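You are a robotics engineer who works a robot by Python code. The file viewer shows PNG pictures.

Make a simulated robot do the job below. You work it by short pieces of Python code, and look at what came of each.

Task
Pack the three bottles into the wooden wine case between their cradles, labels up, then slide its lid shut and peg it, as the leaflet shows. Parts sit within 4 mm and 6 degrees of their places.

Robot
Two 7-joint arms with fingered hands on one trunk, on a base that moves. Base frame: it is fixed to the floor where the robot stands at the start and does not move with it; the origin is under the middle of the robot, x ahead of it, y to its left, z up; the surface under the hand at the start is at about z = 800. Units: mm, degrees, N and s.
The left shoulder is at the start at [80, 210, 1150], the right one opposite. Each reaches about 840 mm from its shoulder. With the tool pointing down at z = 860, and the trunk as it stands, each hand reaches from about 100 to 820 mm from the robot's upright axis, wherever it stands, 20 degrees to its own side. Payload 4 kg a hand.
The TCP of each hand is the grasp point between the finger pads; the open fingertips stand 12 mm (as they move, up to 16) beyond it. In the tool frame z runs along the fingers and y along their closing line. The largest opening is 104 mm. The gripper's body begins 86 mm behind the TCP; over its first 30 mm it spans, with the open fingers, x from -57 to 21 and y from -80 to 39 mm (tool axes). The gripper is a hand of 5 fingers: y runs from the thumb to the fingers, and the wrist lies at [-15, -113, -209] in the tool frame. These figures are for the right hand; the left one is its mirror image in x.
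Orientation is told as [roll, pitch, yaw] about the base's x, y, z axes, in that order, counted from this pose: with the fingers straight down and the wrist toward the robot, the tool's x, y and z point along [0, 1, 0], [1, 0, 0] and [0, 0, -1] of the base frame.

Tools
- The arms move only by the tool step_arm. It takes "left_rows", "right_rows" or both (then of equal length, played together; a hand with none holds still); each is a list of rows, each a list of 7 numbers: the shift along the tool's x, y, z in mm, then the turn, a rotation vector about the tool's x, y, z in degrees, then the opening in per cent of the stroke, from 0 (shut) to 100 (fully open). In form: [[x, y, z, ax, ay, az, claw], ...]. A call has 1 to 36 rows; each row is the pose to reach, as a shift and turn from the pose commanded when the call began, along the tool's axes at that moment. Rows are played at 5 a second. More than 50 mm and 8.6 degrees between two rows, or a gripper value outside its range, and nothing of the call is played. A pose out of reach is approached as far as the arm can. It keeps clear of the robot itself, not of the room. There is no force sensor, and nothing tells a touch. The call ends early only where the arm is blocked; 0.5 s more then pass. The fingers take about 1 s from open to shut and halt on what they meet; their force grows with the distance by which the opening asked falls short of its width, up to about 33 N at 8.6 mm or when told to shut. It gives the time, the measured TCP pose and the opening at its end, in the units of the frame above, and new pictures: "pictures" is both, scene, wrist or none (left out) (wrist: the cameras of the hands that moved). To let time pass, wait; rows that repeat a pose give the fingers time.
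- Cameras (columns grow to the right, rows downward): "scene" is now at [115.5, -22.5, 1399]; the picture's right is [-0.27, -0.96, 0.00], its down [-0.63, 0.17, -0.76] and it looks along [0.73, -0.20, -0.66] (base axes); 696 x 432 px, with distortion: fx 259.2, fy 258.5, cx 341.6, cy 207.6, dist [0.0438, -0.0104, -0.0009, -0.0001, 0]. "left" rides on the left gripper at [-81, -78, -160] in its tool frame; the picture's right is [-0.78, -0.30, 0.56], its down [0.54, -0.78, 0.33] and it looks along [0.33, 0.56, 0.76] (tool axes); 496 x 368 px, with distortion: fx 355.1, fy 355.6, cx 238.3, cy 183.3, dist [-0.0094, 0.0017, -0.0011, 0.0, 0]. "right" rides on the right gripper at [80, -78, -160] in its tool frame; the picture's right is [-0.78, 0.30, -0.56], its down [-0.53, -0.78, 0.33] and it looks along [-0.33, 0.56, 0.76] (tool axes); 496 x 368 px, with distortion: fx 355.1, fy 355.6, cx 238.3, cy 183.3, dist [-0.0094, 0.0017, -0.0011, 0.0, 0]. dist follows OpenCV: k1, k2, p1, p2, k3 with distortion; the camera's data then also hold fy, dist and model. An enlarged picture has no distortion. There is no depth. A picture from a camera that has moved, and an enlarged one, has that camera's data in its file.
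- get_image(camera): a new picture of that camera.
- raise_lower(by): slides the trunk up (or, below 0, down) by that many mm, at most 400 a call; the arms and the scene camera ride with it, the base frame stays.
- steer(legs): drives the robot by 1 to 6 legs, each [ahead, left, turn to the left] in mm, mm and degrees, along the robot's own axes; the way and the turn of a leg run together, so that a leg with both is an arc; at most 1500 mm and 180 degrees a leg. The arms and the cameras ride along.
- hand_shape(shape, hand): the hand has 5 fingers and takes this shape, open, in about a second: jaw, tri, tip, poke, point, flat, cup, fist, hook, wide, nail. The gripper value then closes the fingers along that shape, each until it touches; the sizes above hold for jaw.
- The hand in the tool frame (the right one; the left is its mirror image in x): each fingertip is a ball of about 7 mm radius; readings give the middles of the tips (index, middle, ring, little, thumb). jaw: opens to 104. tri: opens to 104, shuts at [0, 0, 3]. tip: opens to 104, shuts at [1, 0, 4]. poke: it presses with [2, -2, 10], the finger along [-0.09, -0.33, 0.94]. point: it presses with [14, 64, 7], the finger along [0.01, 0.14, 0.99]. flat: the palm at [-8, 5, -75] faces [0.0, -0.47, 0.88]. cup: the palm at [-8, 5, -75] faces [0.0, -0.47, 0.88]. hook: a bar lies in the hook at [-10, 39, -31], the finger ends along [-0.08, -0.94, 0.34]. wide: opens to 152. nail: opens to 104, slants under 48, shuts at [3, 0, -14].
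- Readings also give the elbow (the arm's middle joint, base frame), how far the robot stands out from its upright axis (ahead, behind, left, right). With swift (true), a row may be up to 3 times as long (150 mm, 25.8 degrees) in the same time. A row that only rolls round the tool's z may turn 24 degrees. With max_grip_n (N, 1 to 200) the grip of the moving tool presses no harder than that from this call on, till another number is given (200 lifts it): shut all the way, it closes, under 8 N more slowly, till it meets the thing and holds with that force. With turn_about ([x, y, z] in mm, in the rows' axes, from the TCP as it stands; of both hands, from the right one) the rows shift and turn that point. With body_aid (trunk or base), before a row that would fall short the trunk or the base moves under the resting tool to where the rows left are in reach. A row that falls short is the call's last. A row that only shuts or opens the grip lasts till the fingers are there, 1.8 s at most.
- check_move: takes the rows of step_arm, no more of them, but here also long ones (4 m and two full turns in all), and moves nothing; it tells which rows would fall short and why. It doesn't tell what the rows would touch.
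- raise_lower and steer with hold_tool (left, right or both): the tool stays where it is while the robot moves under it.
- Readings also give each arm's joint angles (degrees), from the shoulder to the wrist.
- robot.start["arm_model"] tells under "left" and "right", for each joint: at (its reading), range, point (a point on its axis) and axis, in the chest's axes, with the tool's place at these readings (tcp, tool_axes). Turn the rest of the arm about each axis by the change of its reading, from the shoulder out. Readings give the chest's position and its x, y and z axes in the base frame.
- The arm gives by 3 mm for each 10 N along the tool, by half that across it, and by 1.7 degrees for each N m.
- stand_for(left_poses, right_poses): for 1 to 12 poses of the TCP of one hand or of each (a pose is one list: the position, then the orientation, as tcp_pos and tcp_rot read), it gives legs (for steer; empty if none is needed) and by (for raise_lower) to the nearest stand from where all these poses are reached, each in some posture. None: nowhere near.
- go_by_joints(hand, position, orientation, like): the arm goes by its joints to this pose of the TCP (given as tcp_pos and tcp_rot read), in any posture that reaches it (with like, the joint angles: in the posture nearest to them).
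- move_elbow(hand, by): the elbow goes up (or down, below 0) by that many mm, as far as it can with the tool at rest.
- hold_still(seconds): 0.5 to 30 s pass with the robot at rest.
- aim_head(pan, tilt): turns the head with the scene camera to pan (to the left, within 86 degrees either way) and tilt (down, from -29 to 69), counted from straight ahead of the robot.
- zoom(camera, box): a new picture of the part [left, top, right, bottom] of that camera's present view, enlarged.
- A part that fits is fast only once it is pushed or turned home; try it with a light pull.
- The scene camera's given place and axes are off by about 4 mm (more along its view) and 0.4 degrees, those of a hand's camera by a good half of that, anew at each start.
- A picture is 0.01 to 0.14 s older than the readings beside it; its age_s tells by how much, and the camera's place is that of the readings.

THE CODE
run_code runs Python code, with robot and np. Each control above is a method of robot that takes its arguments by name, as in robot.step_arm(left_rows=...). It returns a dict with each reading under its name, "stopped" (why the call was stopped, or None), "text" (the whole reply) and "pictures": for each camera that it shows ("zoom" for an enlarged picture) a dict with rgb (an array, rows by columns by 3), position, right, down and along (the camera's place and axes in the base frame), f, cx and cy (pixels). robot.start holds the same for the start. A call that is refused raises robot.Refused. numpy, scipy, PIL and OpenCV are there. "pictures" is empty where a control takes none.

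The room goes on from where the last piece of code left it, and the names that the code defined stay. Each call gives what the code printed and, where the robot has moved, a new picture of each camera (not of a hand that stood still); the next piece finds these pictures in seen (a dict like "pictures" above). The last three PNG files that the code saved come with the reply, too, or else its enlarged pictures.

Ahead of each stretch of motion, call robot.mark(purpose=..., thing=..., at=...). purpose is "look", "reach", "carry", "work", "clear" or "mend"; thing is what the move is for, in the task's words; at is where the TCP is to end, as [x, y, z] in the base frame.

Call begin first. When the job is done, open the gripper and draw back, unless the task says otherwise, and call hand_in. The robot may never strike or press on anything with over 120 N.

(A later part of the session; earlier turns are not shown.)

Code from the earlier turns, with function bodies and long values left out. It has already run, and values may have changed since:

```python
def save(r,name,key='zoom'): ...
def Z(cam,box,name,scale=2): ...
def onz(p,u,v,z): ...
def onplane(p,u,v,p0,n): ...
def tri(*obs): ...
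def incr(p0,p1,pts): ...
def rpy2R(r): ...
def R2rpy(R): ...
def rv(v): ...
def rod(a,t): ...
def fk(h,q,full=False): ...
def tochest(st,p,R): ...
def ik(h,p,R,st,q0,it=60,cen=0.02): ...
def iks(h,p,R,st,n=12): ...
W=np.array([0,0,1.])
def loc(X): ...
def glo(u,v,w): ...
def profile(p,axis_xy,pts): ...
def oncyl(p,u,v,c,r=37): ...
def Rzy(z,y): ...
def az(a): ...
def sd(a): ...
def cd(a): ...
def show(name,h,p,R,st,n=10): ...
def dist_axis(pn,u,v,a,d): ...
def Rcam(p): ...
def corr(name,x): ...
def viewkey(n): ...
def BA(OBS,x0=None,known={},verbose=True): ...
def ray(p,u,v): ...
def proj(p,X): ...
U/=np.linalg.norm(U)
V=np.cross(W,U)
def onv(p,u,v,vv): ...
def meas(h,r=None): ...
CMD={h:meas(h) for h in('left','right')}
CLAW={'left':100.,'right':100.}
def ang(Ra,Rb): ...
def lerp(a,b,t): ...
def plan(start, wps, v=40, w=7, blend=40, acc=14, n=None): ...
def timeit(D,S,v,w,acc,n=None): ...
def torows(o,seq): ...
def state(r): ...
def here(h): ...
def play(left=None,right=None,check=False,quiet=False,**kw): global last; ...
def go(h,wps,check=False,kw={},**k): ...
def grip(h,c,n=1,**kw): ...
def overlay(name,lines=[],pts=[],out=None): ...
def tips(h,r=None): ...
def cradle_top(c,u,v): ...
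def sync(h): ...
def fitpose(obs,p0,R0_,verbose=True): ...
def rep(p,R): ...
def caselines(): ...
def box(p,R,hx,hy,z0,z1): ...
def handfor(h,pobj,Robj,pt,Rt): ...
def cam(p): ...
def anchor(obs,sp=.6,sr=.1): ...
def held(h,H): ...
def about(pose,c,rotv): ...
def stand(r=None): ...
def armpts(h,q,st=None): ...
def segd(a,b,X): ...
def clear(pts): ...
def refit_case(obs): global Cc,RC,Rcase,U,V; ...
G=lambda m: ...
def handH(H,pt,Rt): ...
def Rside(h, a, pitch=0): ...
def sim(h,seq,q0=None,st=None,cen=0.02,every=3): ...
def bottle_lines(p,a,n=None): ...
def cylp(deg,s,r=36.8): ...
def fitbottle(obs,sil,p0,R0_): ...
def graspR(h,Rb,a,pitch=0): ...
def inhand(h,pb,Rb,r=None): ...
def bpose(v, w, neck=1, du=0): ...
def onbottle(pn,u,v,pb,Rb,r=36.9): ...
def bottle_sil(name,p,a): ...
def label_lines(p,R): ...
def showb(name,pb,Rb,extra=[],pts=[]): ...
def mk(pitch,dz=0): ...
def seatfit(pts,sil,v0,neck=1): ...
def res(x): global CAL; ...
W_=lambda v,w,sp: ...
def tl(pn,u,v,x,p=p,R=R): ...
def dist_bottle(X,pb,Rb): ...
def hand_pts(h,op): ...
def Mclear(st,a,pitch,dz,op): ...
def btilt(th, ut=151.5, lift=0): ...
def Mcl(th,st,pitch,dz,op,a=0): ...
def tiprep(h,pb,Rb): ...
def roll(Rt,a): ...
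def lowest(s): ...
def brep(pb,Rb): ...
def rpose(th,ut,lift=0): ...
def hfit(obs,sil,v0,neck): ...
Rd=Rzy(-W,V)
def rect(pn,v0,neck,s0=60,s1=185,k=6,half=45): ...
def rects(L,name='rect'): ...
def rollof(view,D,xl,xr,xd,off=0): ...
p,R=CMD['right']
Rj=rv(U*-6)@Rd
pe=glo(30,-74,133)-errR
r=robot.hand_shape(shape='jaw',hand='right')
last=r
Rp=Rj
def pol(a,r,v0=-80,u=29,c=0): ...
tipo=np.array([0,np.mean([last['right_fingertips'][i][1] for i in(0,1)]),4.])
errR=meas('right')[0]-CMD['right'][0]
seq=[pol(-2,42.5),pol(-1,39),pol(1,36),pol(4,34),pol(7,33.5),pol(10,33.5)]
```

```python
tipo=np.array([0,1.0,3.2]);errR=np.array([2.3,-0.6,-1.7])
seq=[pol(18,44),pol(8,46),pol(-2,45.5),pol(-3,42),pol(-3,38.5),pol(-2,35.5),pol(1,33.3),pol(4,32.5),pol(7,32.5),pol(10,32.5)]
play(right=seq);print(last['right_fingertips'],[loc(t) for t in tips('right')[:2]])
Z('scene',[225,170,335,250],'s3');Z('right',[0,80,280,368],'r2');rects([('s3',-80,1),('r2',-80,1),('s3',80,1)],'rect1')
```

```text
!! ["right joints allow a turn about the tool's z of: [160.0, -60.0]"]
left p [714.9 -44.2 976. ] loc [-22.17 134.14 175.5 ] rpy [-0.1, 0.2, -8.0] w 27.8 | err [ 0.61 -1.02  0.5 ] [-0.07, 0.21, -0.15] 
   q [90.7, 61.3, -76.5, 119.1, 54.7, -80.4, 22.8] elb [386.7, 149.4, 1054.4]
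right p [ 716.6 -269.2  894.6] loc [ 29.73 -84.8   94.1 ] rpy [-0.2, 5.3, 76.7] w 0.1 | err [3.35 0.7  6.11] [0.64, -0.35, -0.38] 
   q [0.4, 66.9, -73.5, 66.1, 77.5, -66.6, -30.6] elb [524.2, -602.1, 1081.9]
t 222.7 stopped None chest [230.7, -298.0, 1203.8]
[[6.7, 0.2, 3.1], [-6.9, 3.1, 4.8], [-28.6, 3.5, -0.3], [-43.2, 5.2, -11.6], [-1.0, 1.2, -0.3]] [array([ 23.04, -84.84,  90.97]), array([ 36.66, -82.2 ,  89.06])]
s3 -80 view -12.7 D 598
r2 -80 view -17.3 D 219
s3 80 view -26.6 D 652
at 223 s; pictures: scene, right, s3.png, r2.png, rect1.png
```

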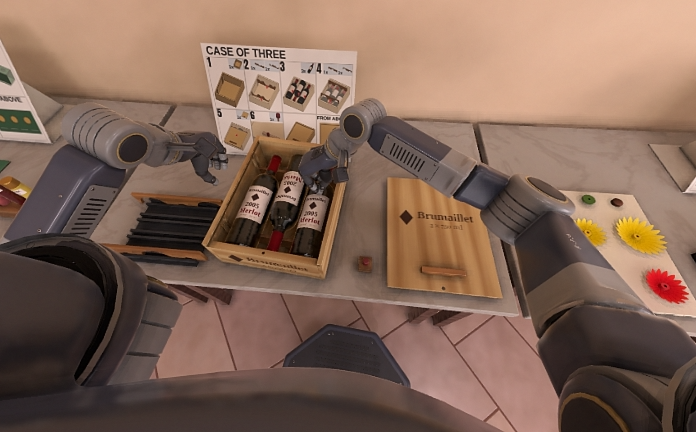

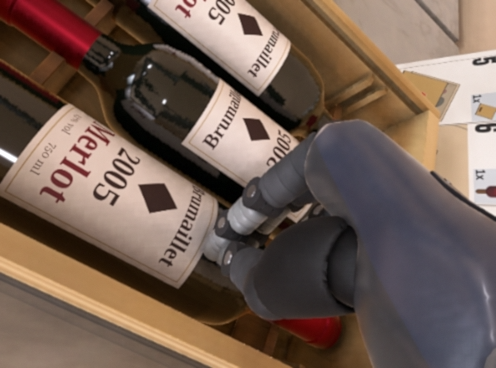

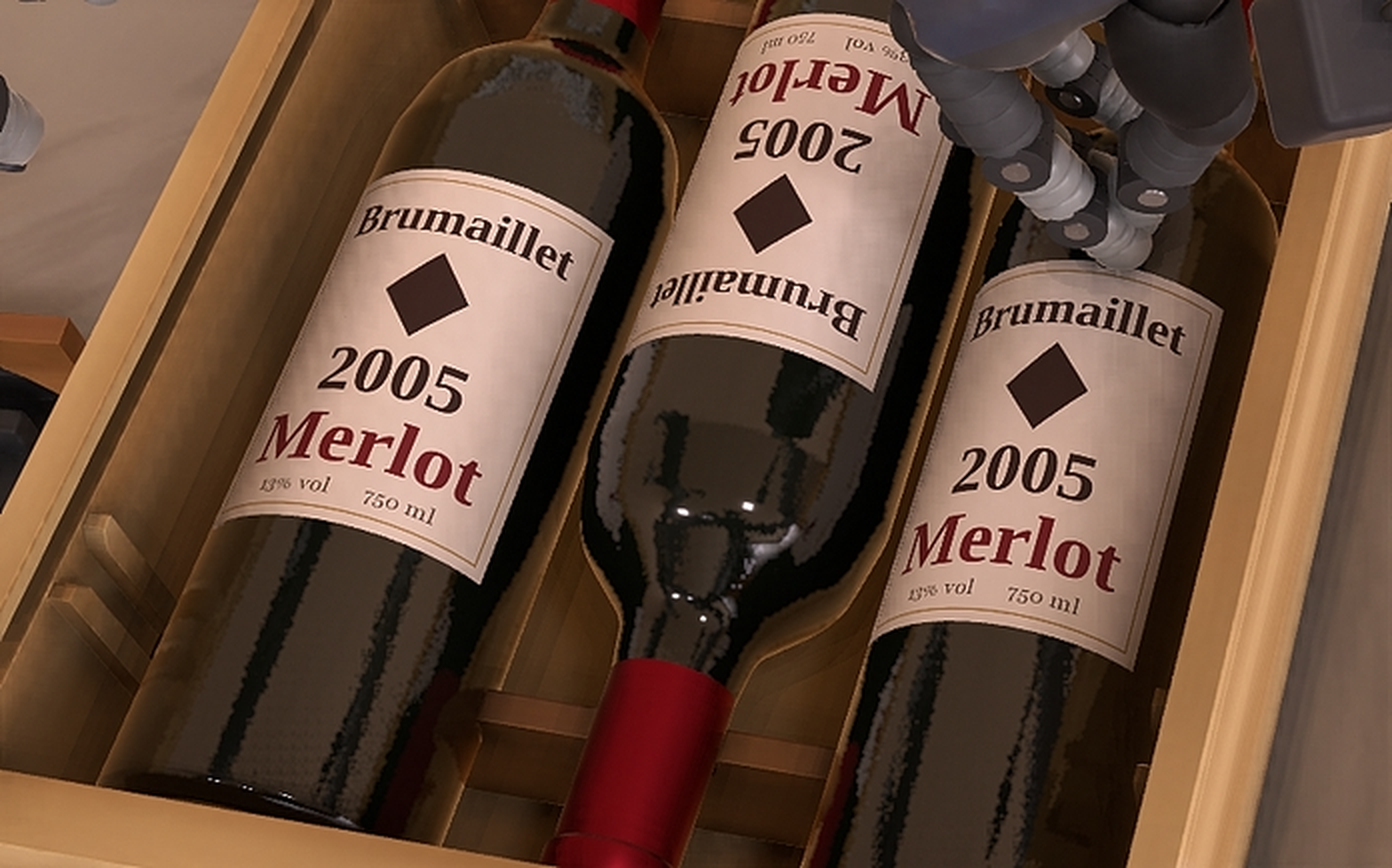

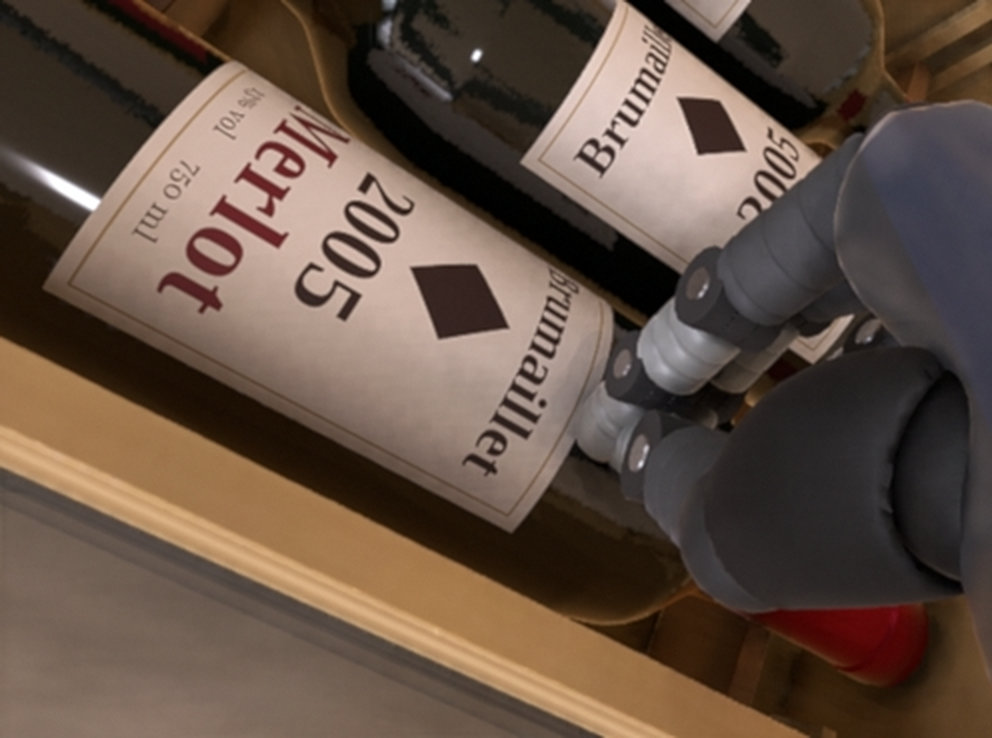

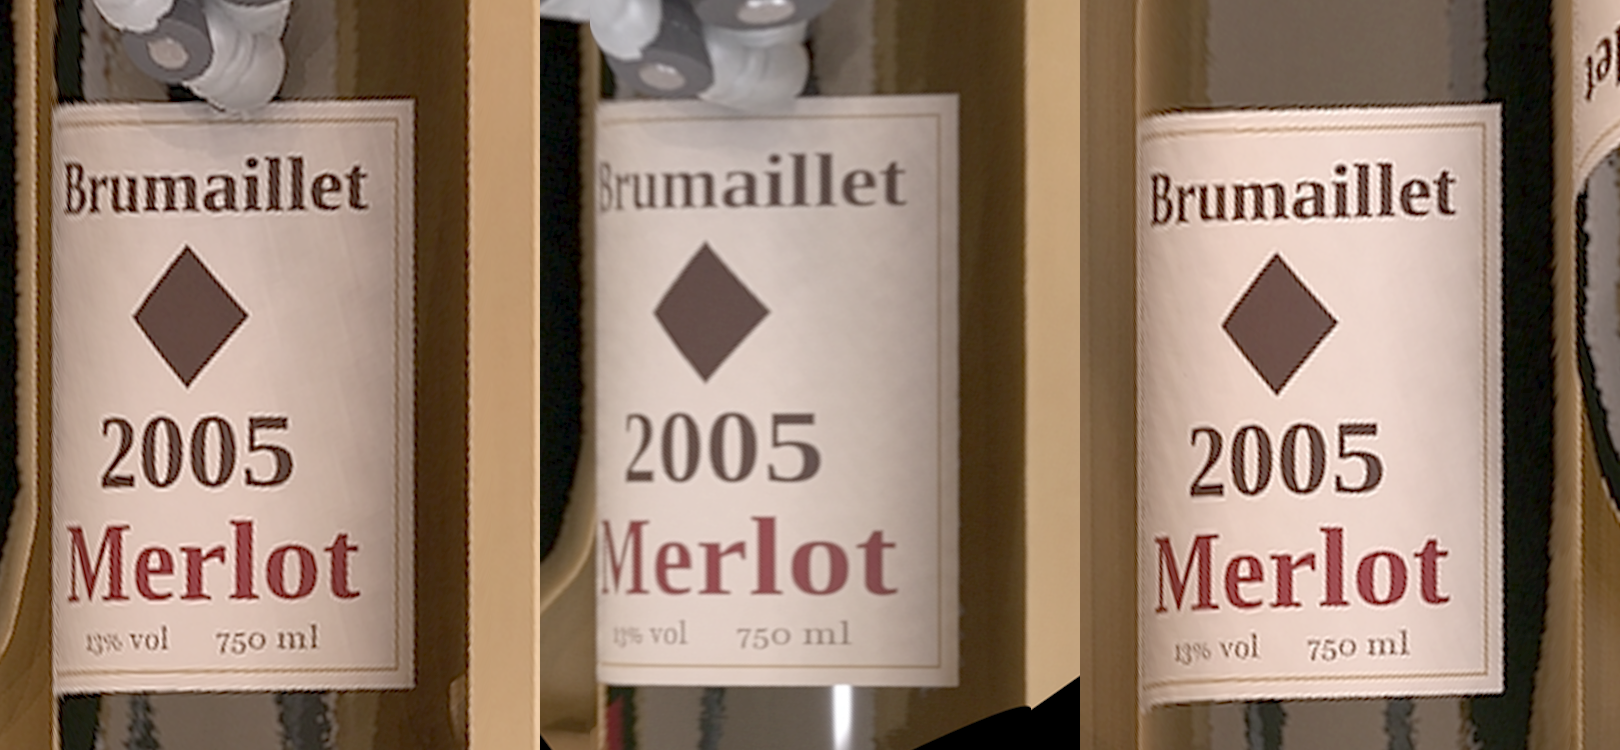

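```python
Rp=rv(U*10)@Rd;tipo=np.array([0,59,3.5]);errR=np.array([2.5,-0.3,-1.9])
p,R=CMD['right']
def pol(a,r,v0=-80,u=30,c=100): return (glo(u,v0-r*sd(a),51+r*cd(a))-Rp@tipo-errR,Rp,c)
h1=glo(30,-95,132)-errR;h2=glo(30,-132,130)-errR
seq=plan(here('right'),[(p+W*14+V*2,R,0,10),(h1,Rd,40,14),(h2,rv(U*3)@Rd,100,12),pol(-4,52)+(12,)],v=14,acc=8,blend=10)
th=[loc(s[0]+errR+s[1]@np.array([0,-7-52*s[2]/100,3])) for s in seq];print(np.round(th).tolist())
sim('right',seq,every=5)
robot.mark(purpose='mend',thing='right-hand bottle in the case',at=pol(18,34)[0].tolist())
play(right=seq);print(last['right_fingertips'],[loc(t) for t in tips('right')])
Z('scene',[280,150,360,230],'s4');
```

```text
[[29.0, -92.0, 91.0], [29.0, -96.0, 102.0], [30.0, -108.0, 115.0], [30.0, -124.0, 126.0], [30.0, -147.0, 128.0], [30.0, -169.0, 126.0], [30.0, -188.0, 120.0], [30.0, -192.0, 106.0], [30.0, -192.0, 91.0], [30.0, -193.0, 83.0]]
0 [  0.  67. -73.  66.  77. -68. -31.] e0 elb [ 525. -597. 1081.] clr 209
5 [ 11.  64. -69.  76.  80. -69. -34.] e0 elb [ 499. -642. 1067.] clr 252
9 [ 18.  54. -69.  77.  82. -64. -45.] e0 elb [ 460. -655. 1023.] clr 230
!! ["right joints allow a turn about the tool's z of: [140.0, -130.0]"]
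left p [714.7 -43.7 975.7] loc [-22.48 134.58 175.2 ] rpy [-0.2, 0.3, -8.0] w 27.8 | err [ 0.41 -0.52  0.2 ] [-0.16, 0.32, -0.15] 
   q [90.9, 61.2, -76.5, 119.2, 54.8, -80.3, 22.7] elb [386.3, 149.0, 1054.2]
right p [ 705.  -318.9  896.6] loc [  29.52 -135.83   96.1 ] rpy [-0.1, -10.0, 76.8] w 102.5 | err [ 1.86 -0.92 -1.87] [-0.02, -0.1, -0.31] 
   q [18.6, 55.2, -70.7, 77.8, 82.8, -62.1, -44.7] elb [461.3, -660.5, 1026.8]
t 225.0 stopped None chest [232.6, -298.1, 1205.2]
[[6.4, 56.9, 2.6], [-10.5, 58.6, 4.4], [-27.7, 59.6, -0.4], [-42.3, 53.6, -17.0], [0.3, -58.7, 2.4]] [array([ 23.42, -79.31, 103.41]), array([ 40.33, -77.42, 101.96]), array([ 57.52, -77.36, 106.89]), array([ 72.05, -86.23, 122.22]), array([  28.93, -193.22,   83.54])]
at 225 s; pictures: scene, right, s4.png
```

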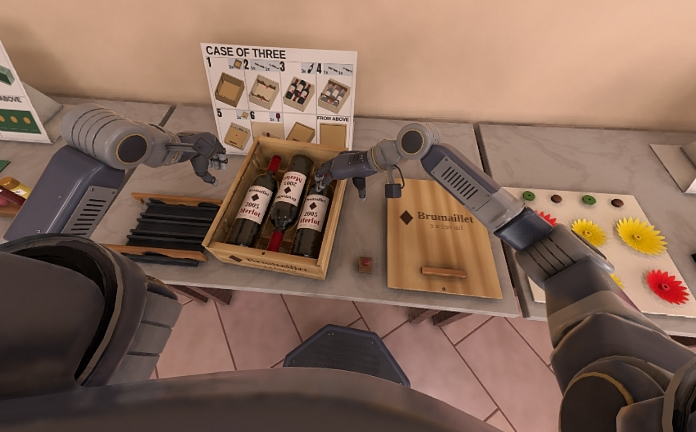

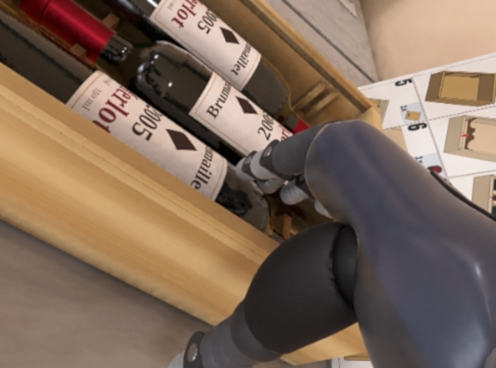

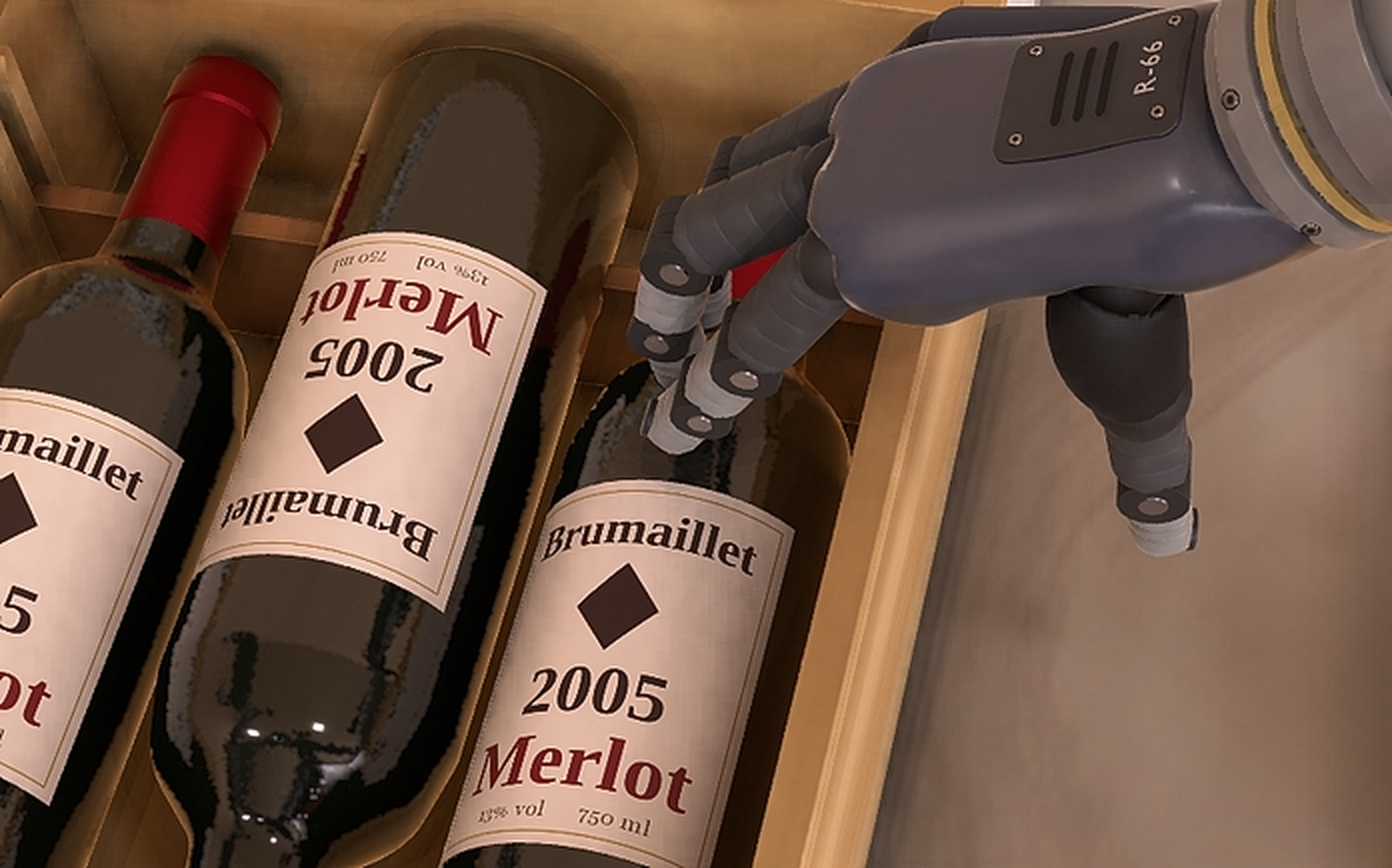

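```python
errR=meas('right')[0]-CMD['right'][0];tipo=np.array([0,57.7,3.5])
seq=[pol(-3,46),pol(-3,42),pol(-2,38.5),pol(0,35.5),pol(3,33.5),pol(6,33),pol(9,33),pol(11,33)]
play(right=seq);print(last['right_fingertips'][:2],[loc(t) for t in tips('right')[:2]])
Z('scene',[225,170,335,250],'s3');rects([('s3',-80,1),('s3',0,-1),('s3',80,1)],'rect1')
```

```text
!! ["right joints allow a turn about the tool's z of: [210.0, -120.0]"]
left p [714.4 -43.2 975.6] loc [-22.89 135.   175.1 ] rpy [-0.2, 0.2, -8.0] w 27.8 | err [ 0.11 -0.02  0.1 ] [-0.17, 0.23, -0.15] 
   q [90.9, 61.2, -76.5, 119.2, 54.7, -80.3, 22.7] elb [385.4, 151.1, 1056.7]
right p [ 706.1 -323.8  881.4] loc [  31.69 -140.36   80.9 ] rpy [-0.2, -11.3, 77.0] w 102.3 | err [4.26 1.98 2.2 ] [1.22, -0.48, -0.13] 
   q [19.9, 52.7, -70.8, 77.0, 83.0, -61.1, -48.3] elb [451.8, -662.0, 1018.0]
t 227.1 stopped None chest [231.7, -297.0, 1203.4]
[[7.3, 60.1, 1.9], [-10.6, 63.7, 3.5]] [array([ 24.49, -81.04,  90.79]), array([ 42.4 , -77.24,  89.99])]
s3 -80 view -12.6 D 598
s3 0 view -19.8 D 620
s3 80 view -26.4 D 652
at 227 s; pictures: scene, right, s3.png, rect1.png
```

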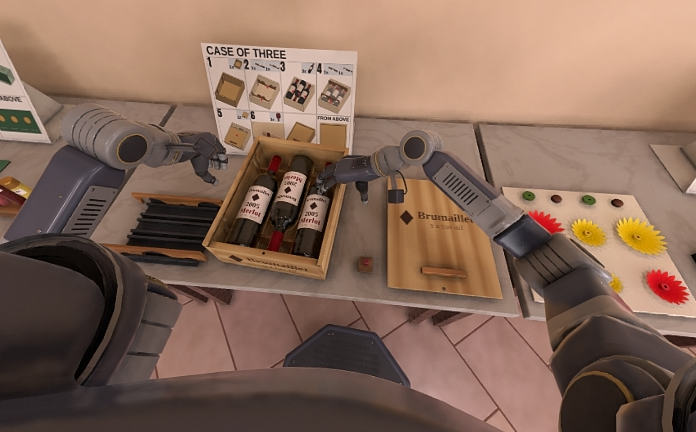

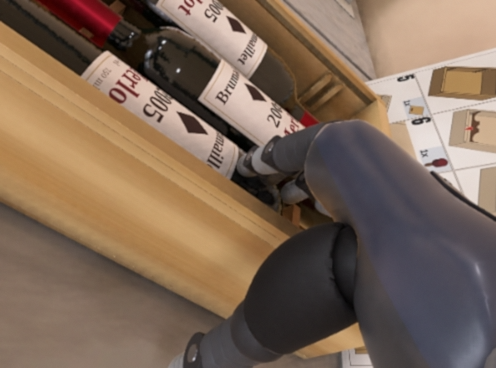

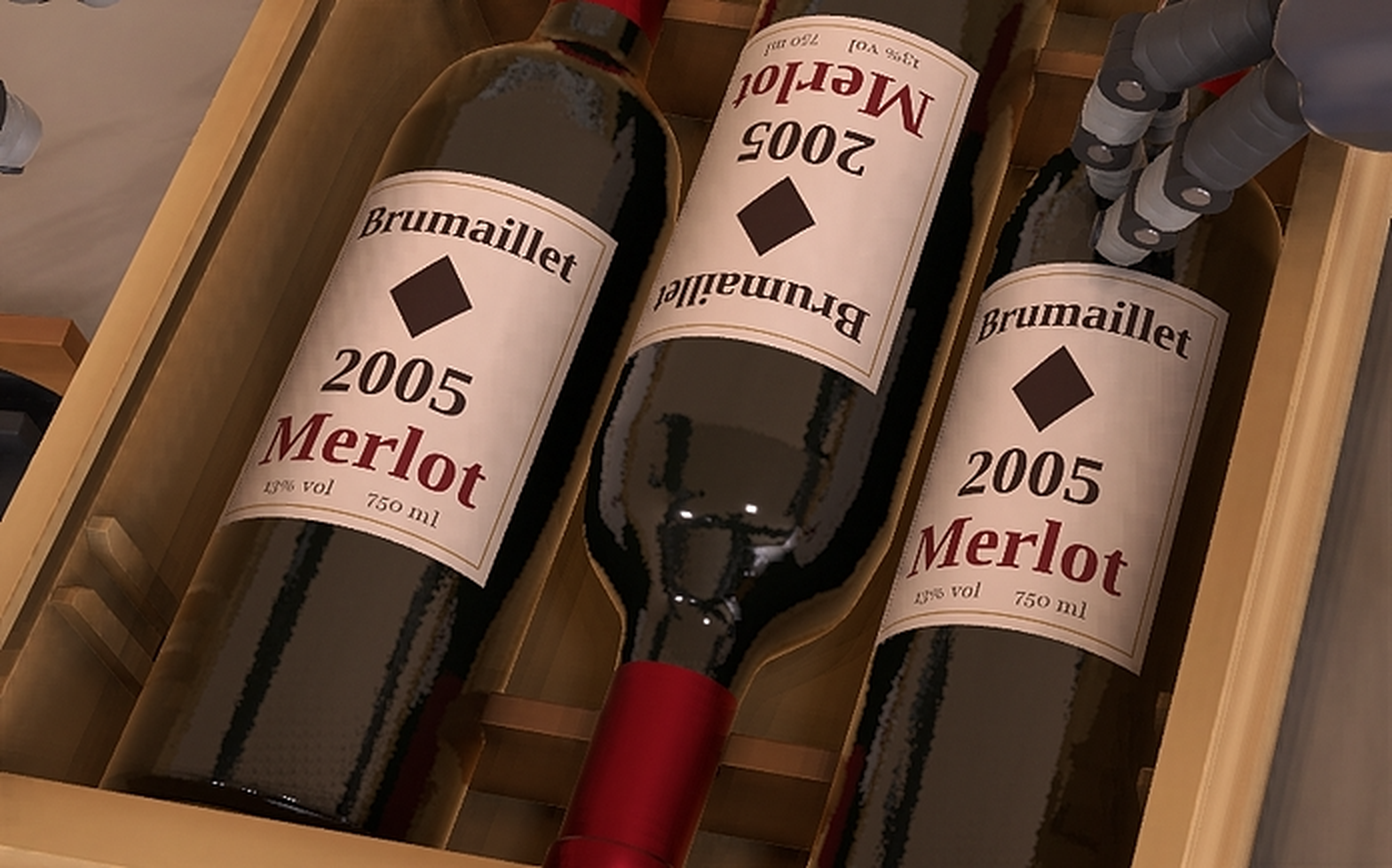

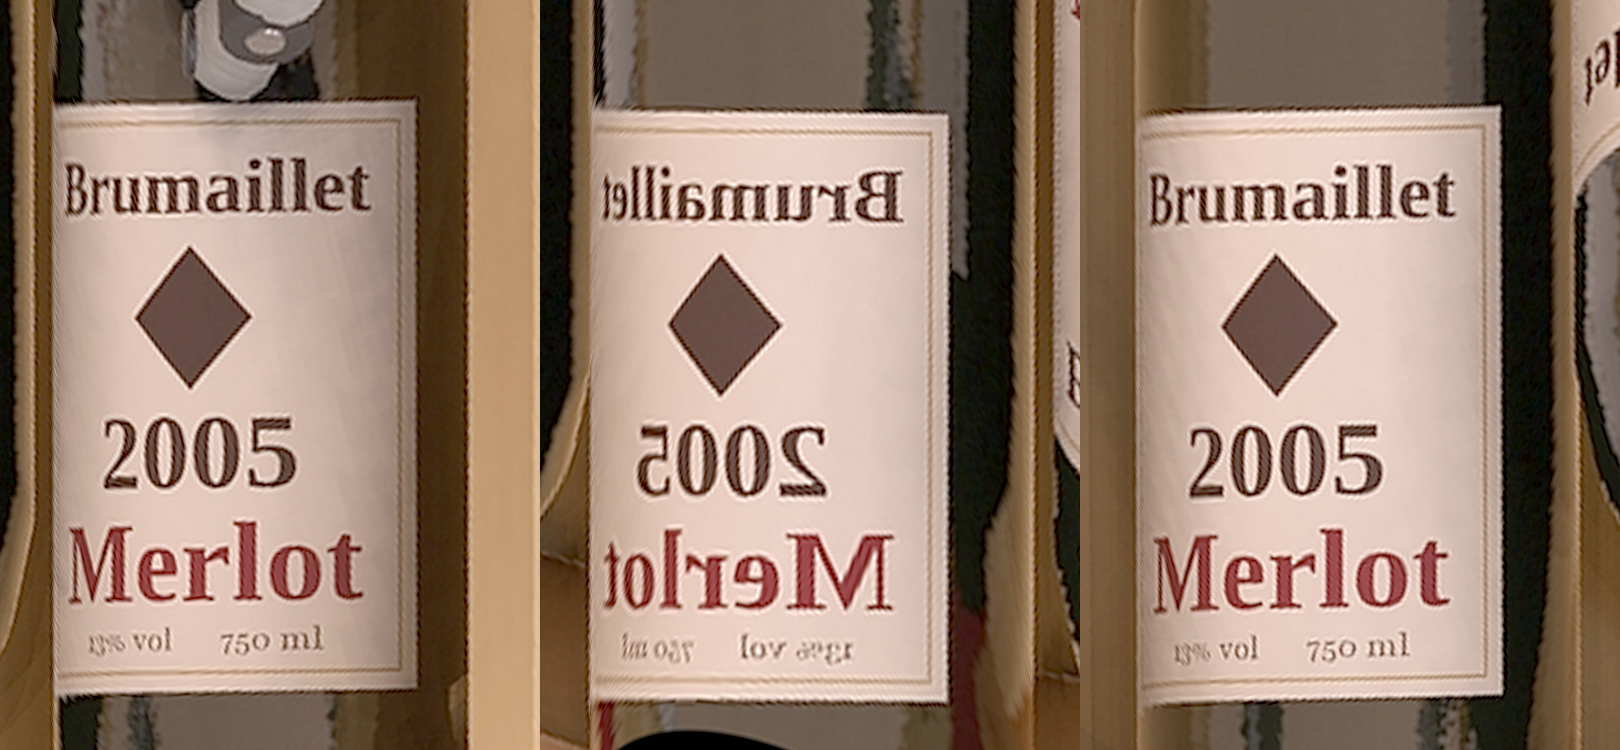

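```python
def car(v,w,u=30): return (glo(u,v,w)-Rp@tipo-errR,Rp,100)
play(right=[car(-87,81.5),car(-88.2,80),car(-89.5,79.5)]);print(last['right_fingertips'][:2],[loc(t) for t in tips('right')[:2]])
Z('scene',[225,170,335,250],'s3');rects([('s3',-80,1),('s3',0,-1),('s3',80,1)],'rect1')
```

```text
!! ["right joints allow a turn about the tool's z of: [210.0, -120.0]"]
left p [714.3 -43.5 974.9] loc [-22.92 134.69 174.4 ] rpy [-0.2, 0.2, -8.0] w 27.8 | err [ 0.01 -0.32 -0.6 ] [-0.17, 0.23, -0.15] 
   q [90.8, 61.2, -76.6, 119.2, 54.7, -80.3, 22.8] elb [385.4, 151.1, 1056.7]
right p [ 705.3 -324.2  881.1] loc [  31.   -140.93   80.6 ] rpy [-0.4, -12.0, 76.8] w 101.5 | err [4.18 4.7  5.8 ] [1.86, -0.83, -0.37] 
   q [20.6, 52.0, -70.7, 77.2, 83.3, -60.9, -49.3] elb [449.1, -660.0, 1014.7]
t 228.2 stopped None chest [231.5, -296.5, 1203.4]
[[5.2, 59.0, 2.2], [-10.6, 63.7, 3.5]] [array([ 26.11, -82.73,  90.68]), array([ 41.95, -77.97,  90.49])]
s3 -80 view -12.5 D 598
s3 0 view -19.8 D 620
s3 80 view -26.4 D 651
at 228 s; pictures: scene, s3.png, rect1.png
```

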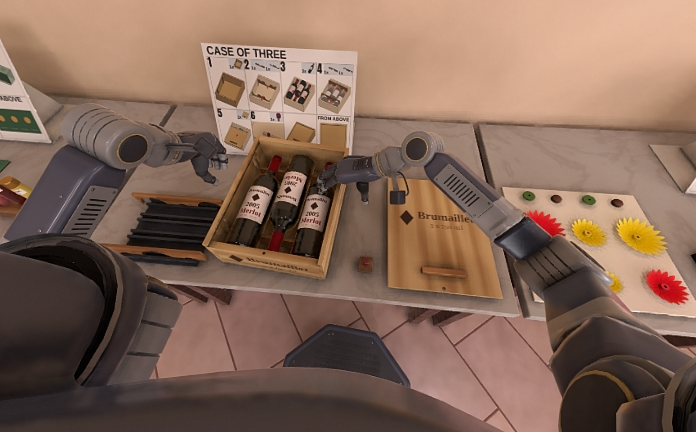

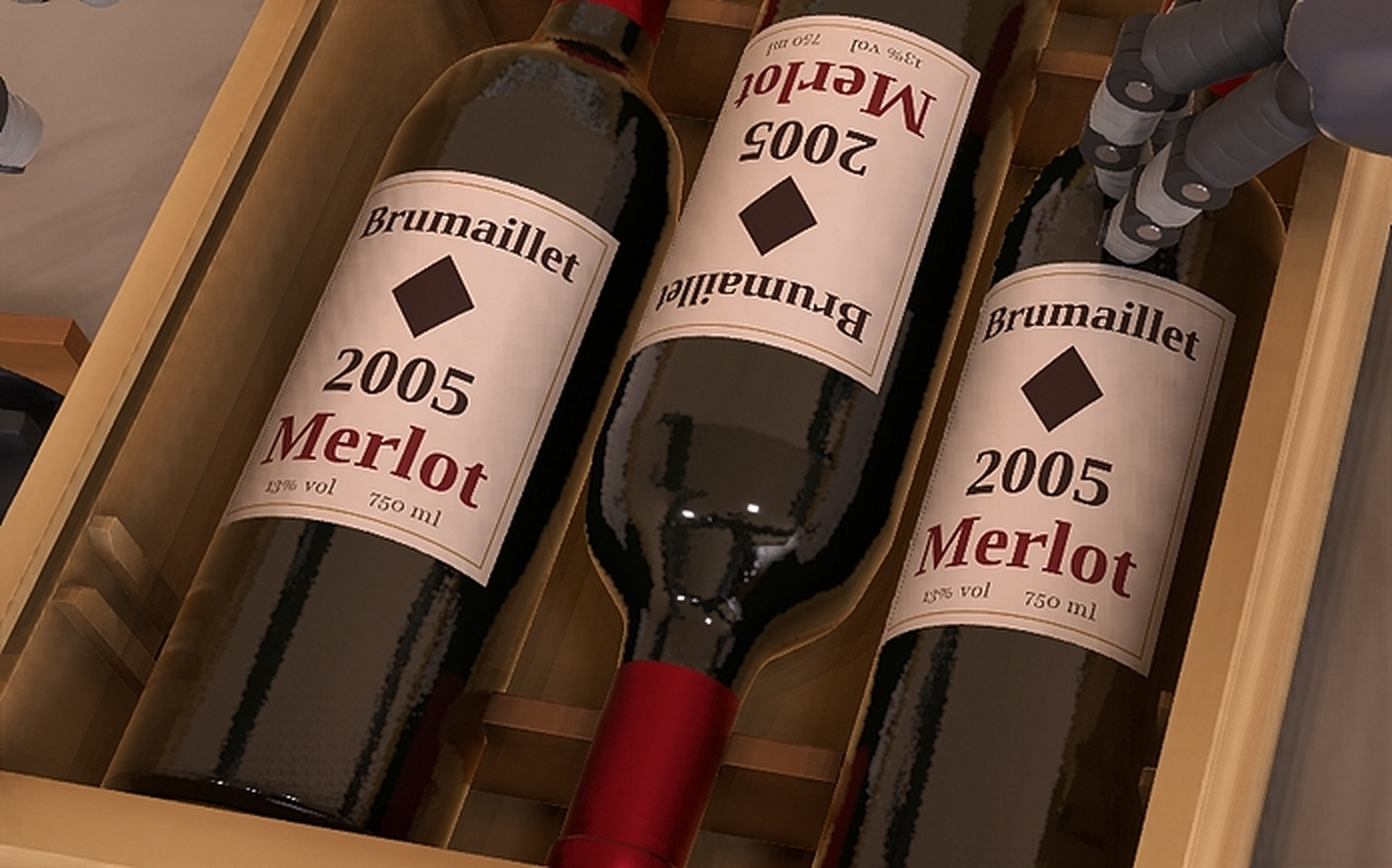

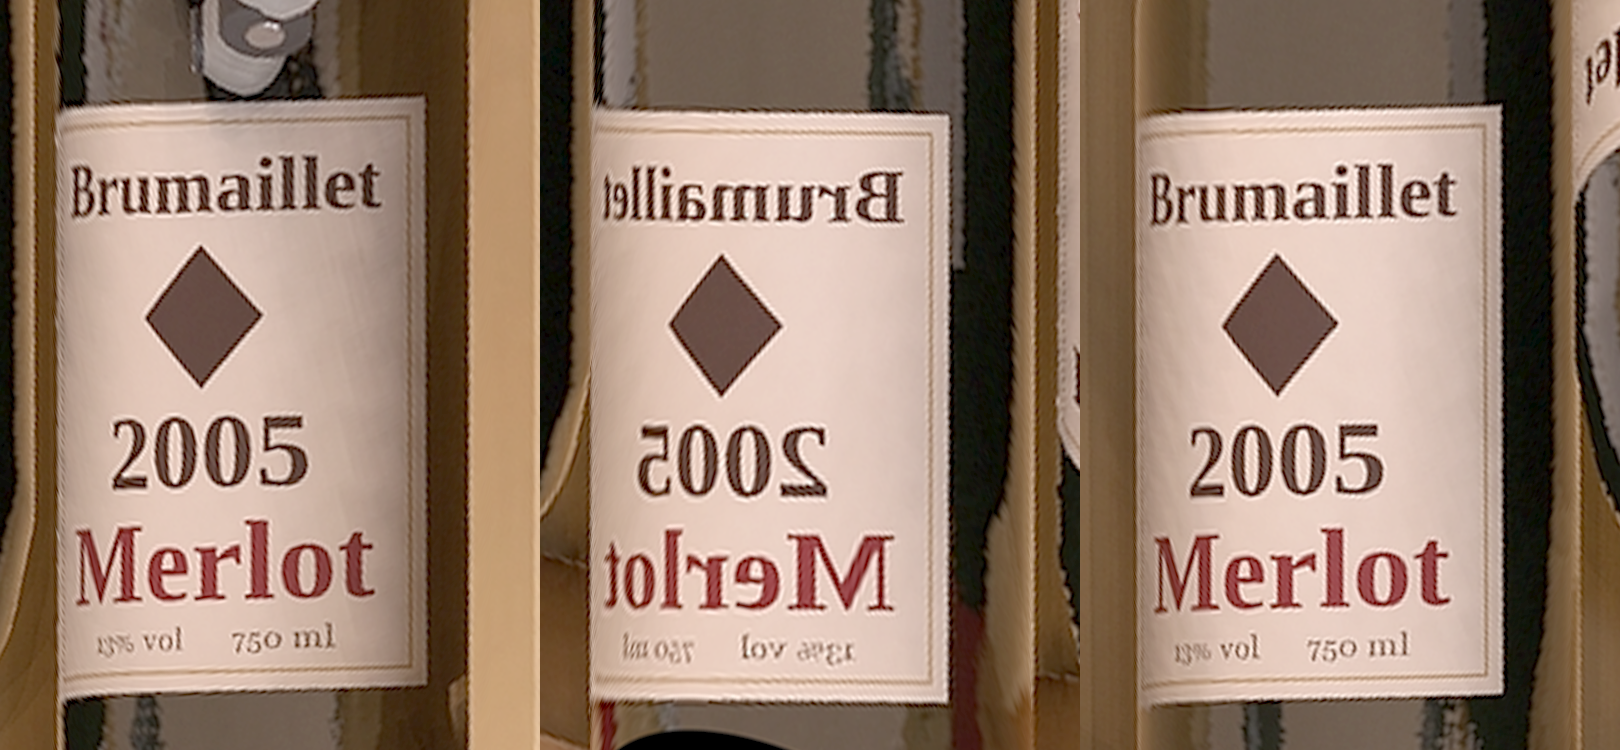

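```python
def look3():
    Z('scene',[225,170,335,250],'s3');rects([('s3',-80,1),('s3',0,-1),('s3',80,1)],'rect1')
play(right=[car(-90.5,79.5),car(-91.6,79.5)]);print(last['right_fingertips'][:2],[loc(t) for t in tips('right')[:2]]);look3()
```

```text
!! ["right joints allow a turn about the tool's z of: [210.0, -120.0]"]
left p [714.3 -43.3 974.9] loc [-22.96 134.88 174.4 ] rpy [-0.2, 0.2, -8.0] w 27.8 | err [ 0.01 -0.12 -0.6 ] [-0.17, 0.23, -0.15] 
   q [90.7, 61.2, -76.6, 119.2, 54.6, -80.4, 22.9] elb [385.4, 151.1, 1056.7]
right p [ 705.4 -324.9  882.5] loc [  31.25 -141.59   82.  ] rpy [-0.5, -12.3, 77.0] w 101.5 | err [4.74 6.05 7.2 ] [2.13, -0.99, -0.19] 
   q [20.9, 51.9, -70.6, 77.4, 83.5, -61.0, -49.6] elb [448.1, -663.7, 1014.3]
t 229.1 stopped None chest [230.3, -297.0, 1204.3]
[[5.2, 59.0, 2.2], [-10.9, 62.9, 2.6]] [array([ 26.17, -83.46,  92.38]), array([ 42.28, -79.62,  92.95])]
s3 -80 view -12.5 D 597
s3 0 view -19.7 D 620
s3 80 view -26.3 D 651
at 229 s; pictures: scene, s3.png, rect1.png
```

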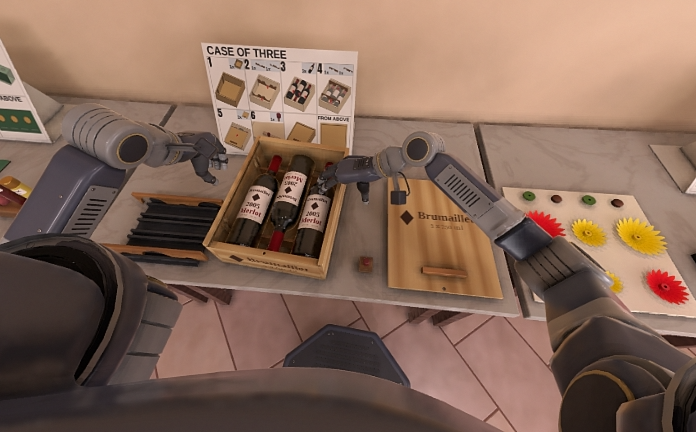

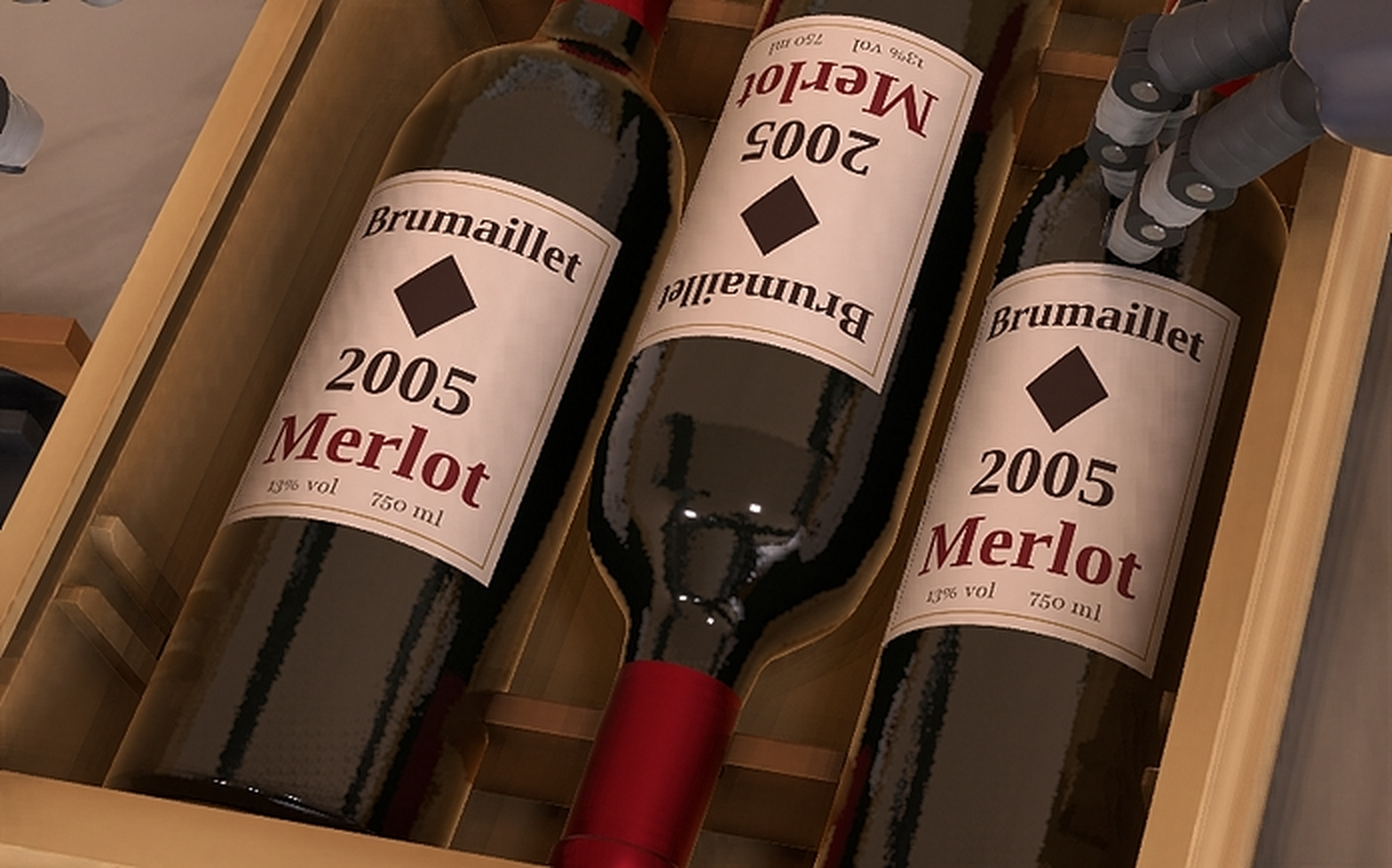

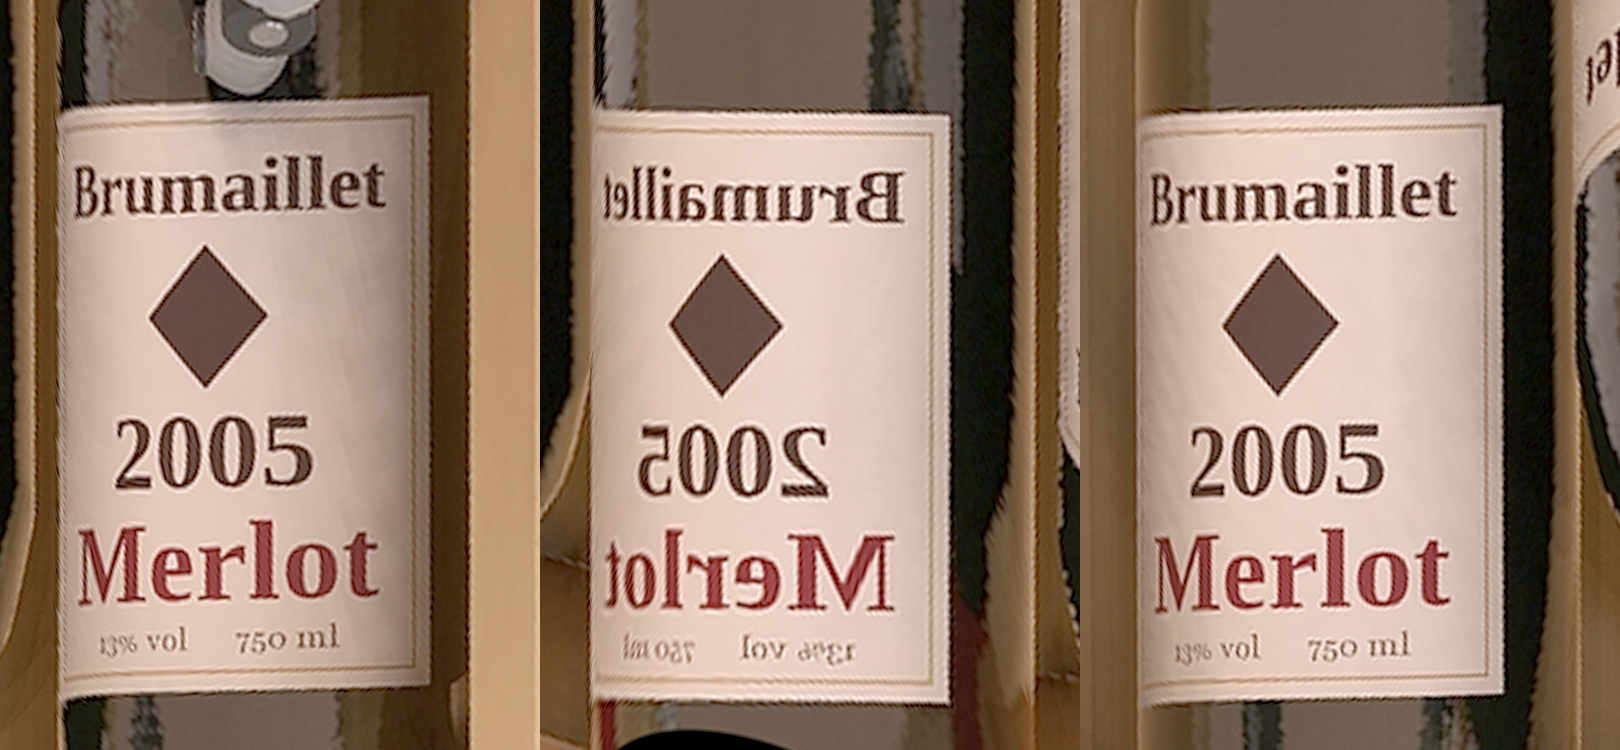

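```python
play(right=[car(-91.6,80.5),car(-91.6,81.5),car(-91.6,82.5)]);print(last['right_fingertips'][:2],[loc(t) for t in tips('right')[:2]]);look3()
```

```text
!! ["right joints allow a turn about the tool's z of: [210.0, -120.0]"]
left p [713.9 -44.  975.6] loc [-23.19 134.11 175.1 ] rpy [-0.2, 0.2, -8.0] w 27.8 | err [-0.39 -0.82  0.1 ] [-0.17, 0.23, -0.15] 
   q [90.9, 61.2, -76.5, 119.2, 54.8, -80.4, 22.7] elb [385.4, 151.1, 1056.7]
right p [ 704.2 -334.   877.1] loc [  32.11 -150.73   76.6 ] rpy [-0.1, -10.6, 76.8] w 91.7 | err [ 3.54 -3.05 -1.2 ] [0.56, -0.23, -0.31] 
   q [21.0, 52.2, -71.0, 77.3, 82.6, -61.9, -48.7] elb [446.9, -665.1, 1015.1]
t 230.2 stopped None chest [232.2, -298.2, 1205.1]
[[5.7, 61.5, 2.2], [-10.1, 38.4, 5.0]] [array([ 26.73, -89.85,  85.74]), array([  42.42, -112.12,   78.77])]
s3 -80 view -12.7 D 598
s3 0 view -20.0 D 621
s3 80 view -26.6 D 652
at 231 s; pictures: scene, right, left, s3.png, rect1.png
```

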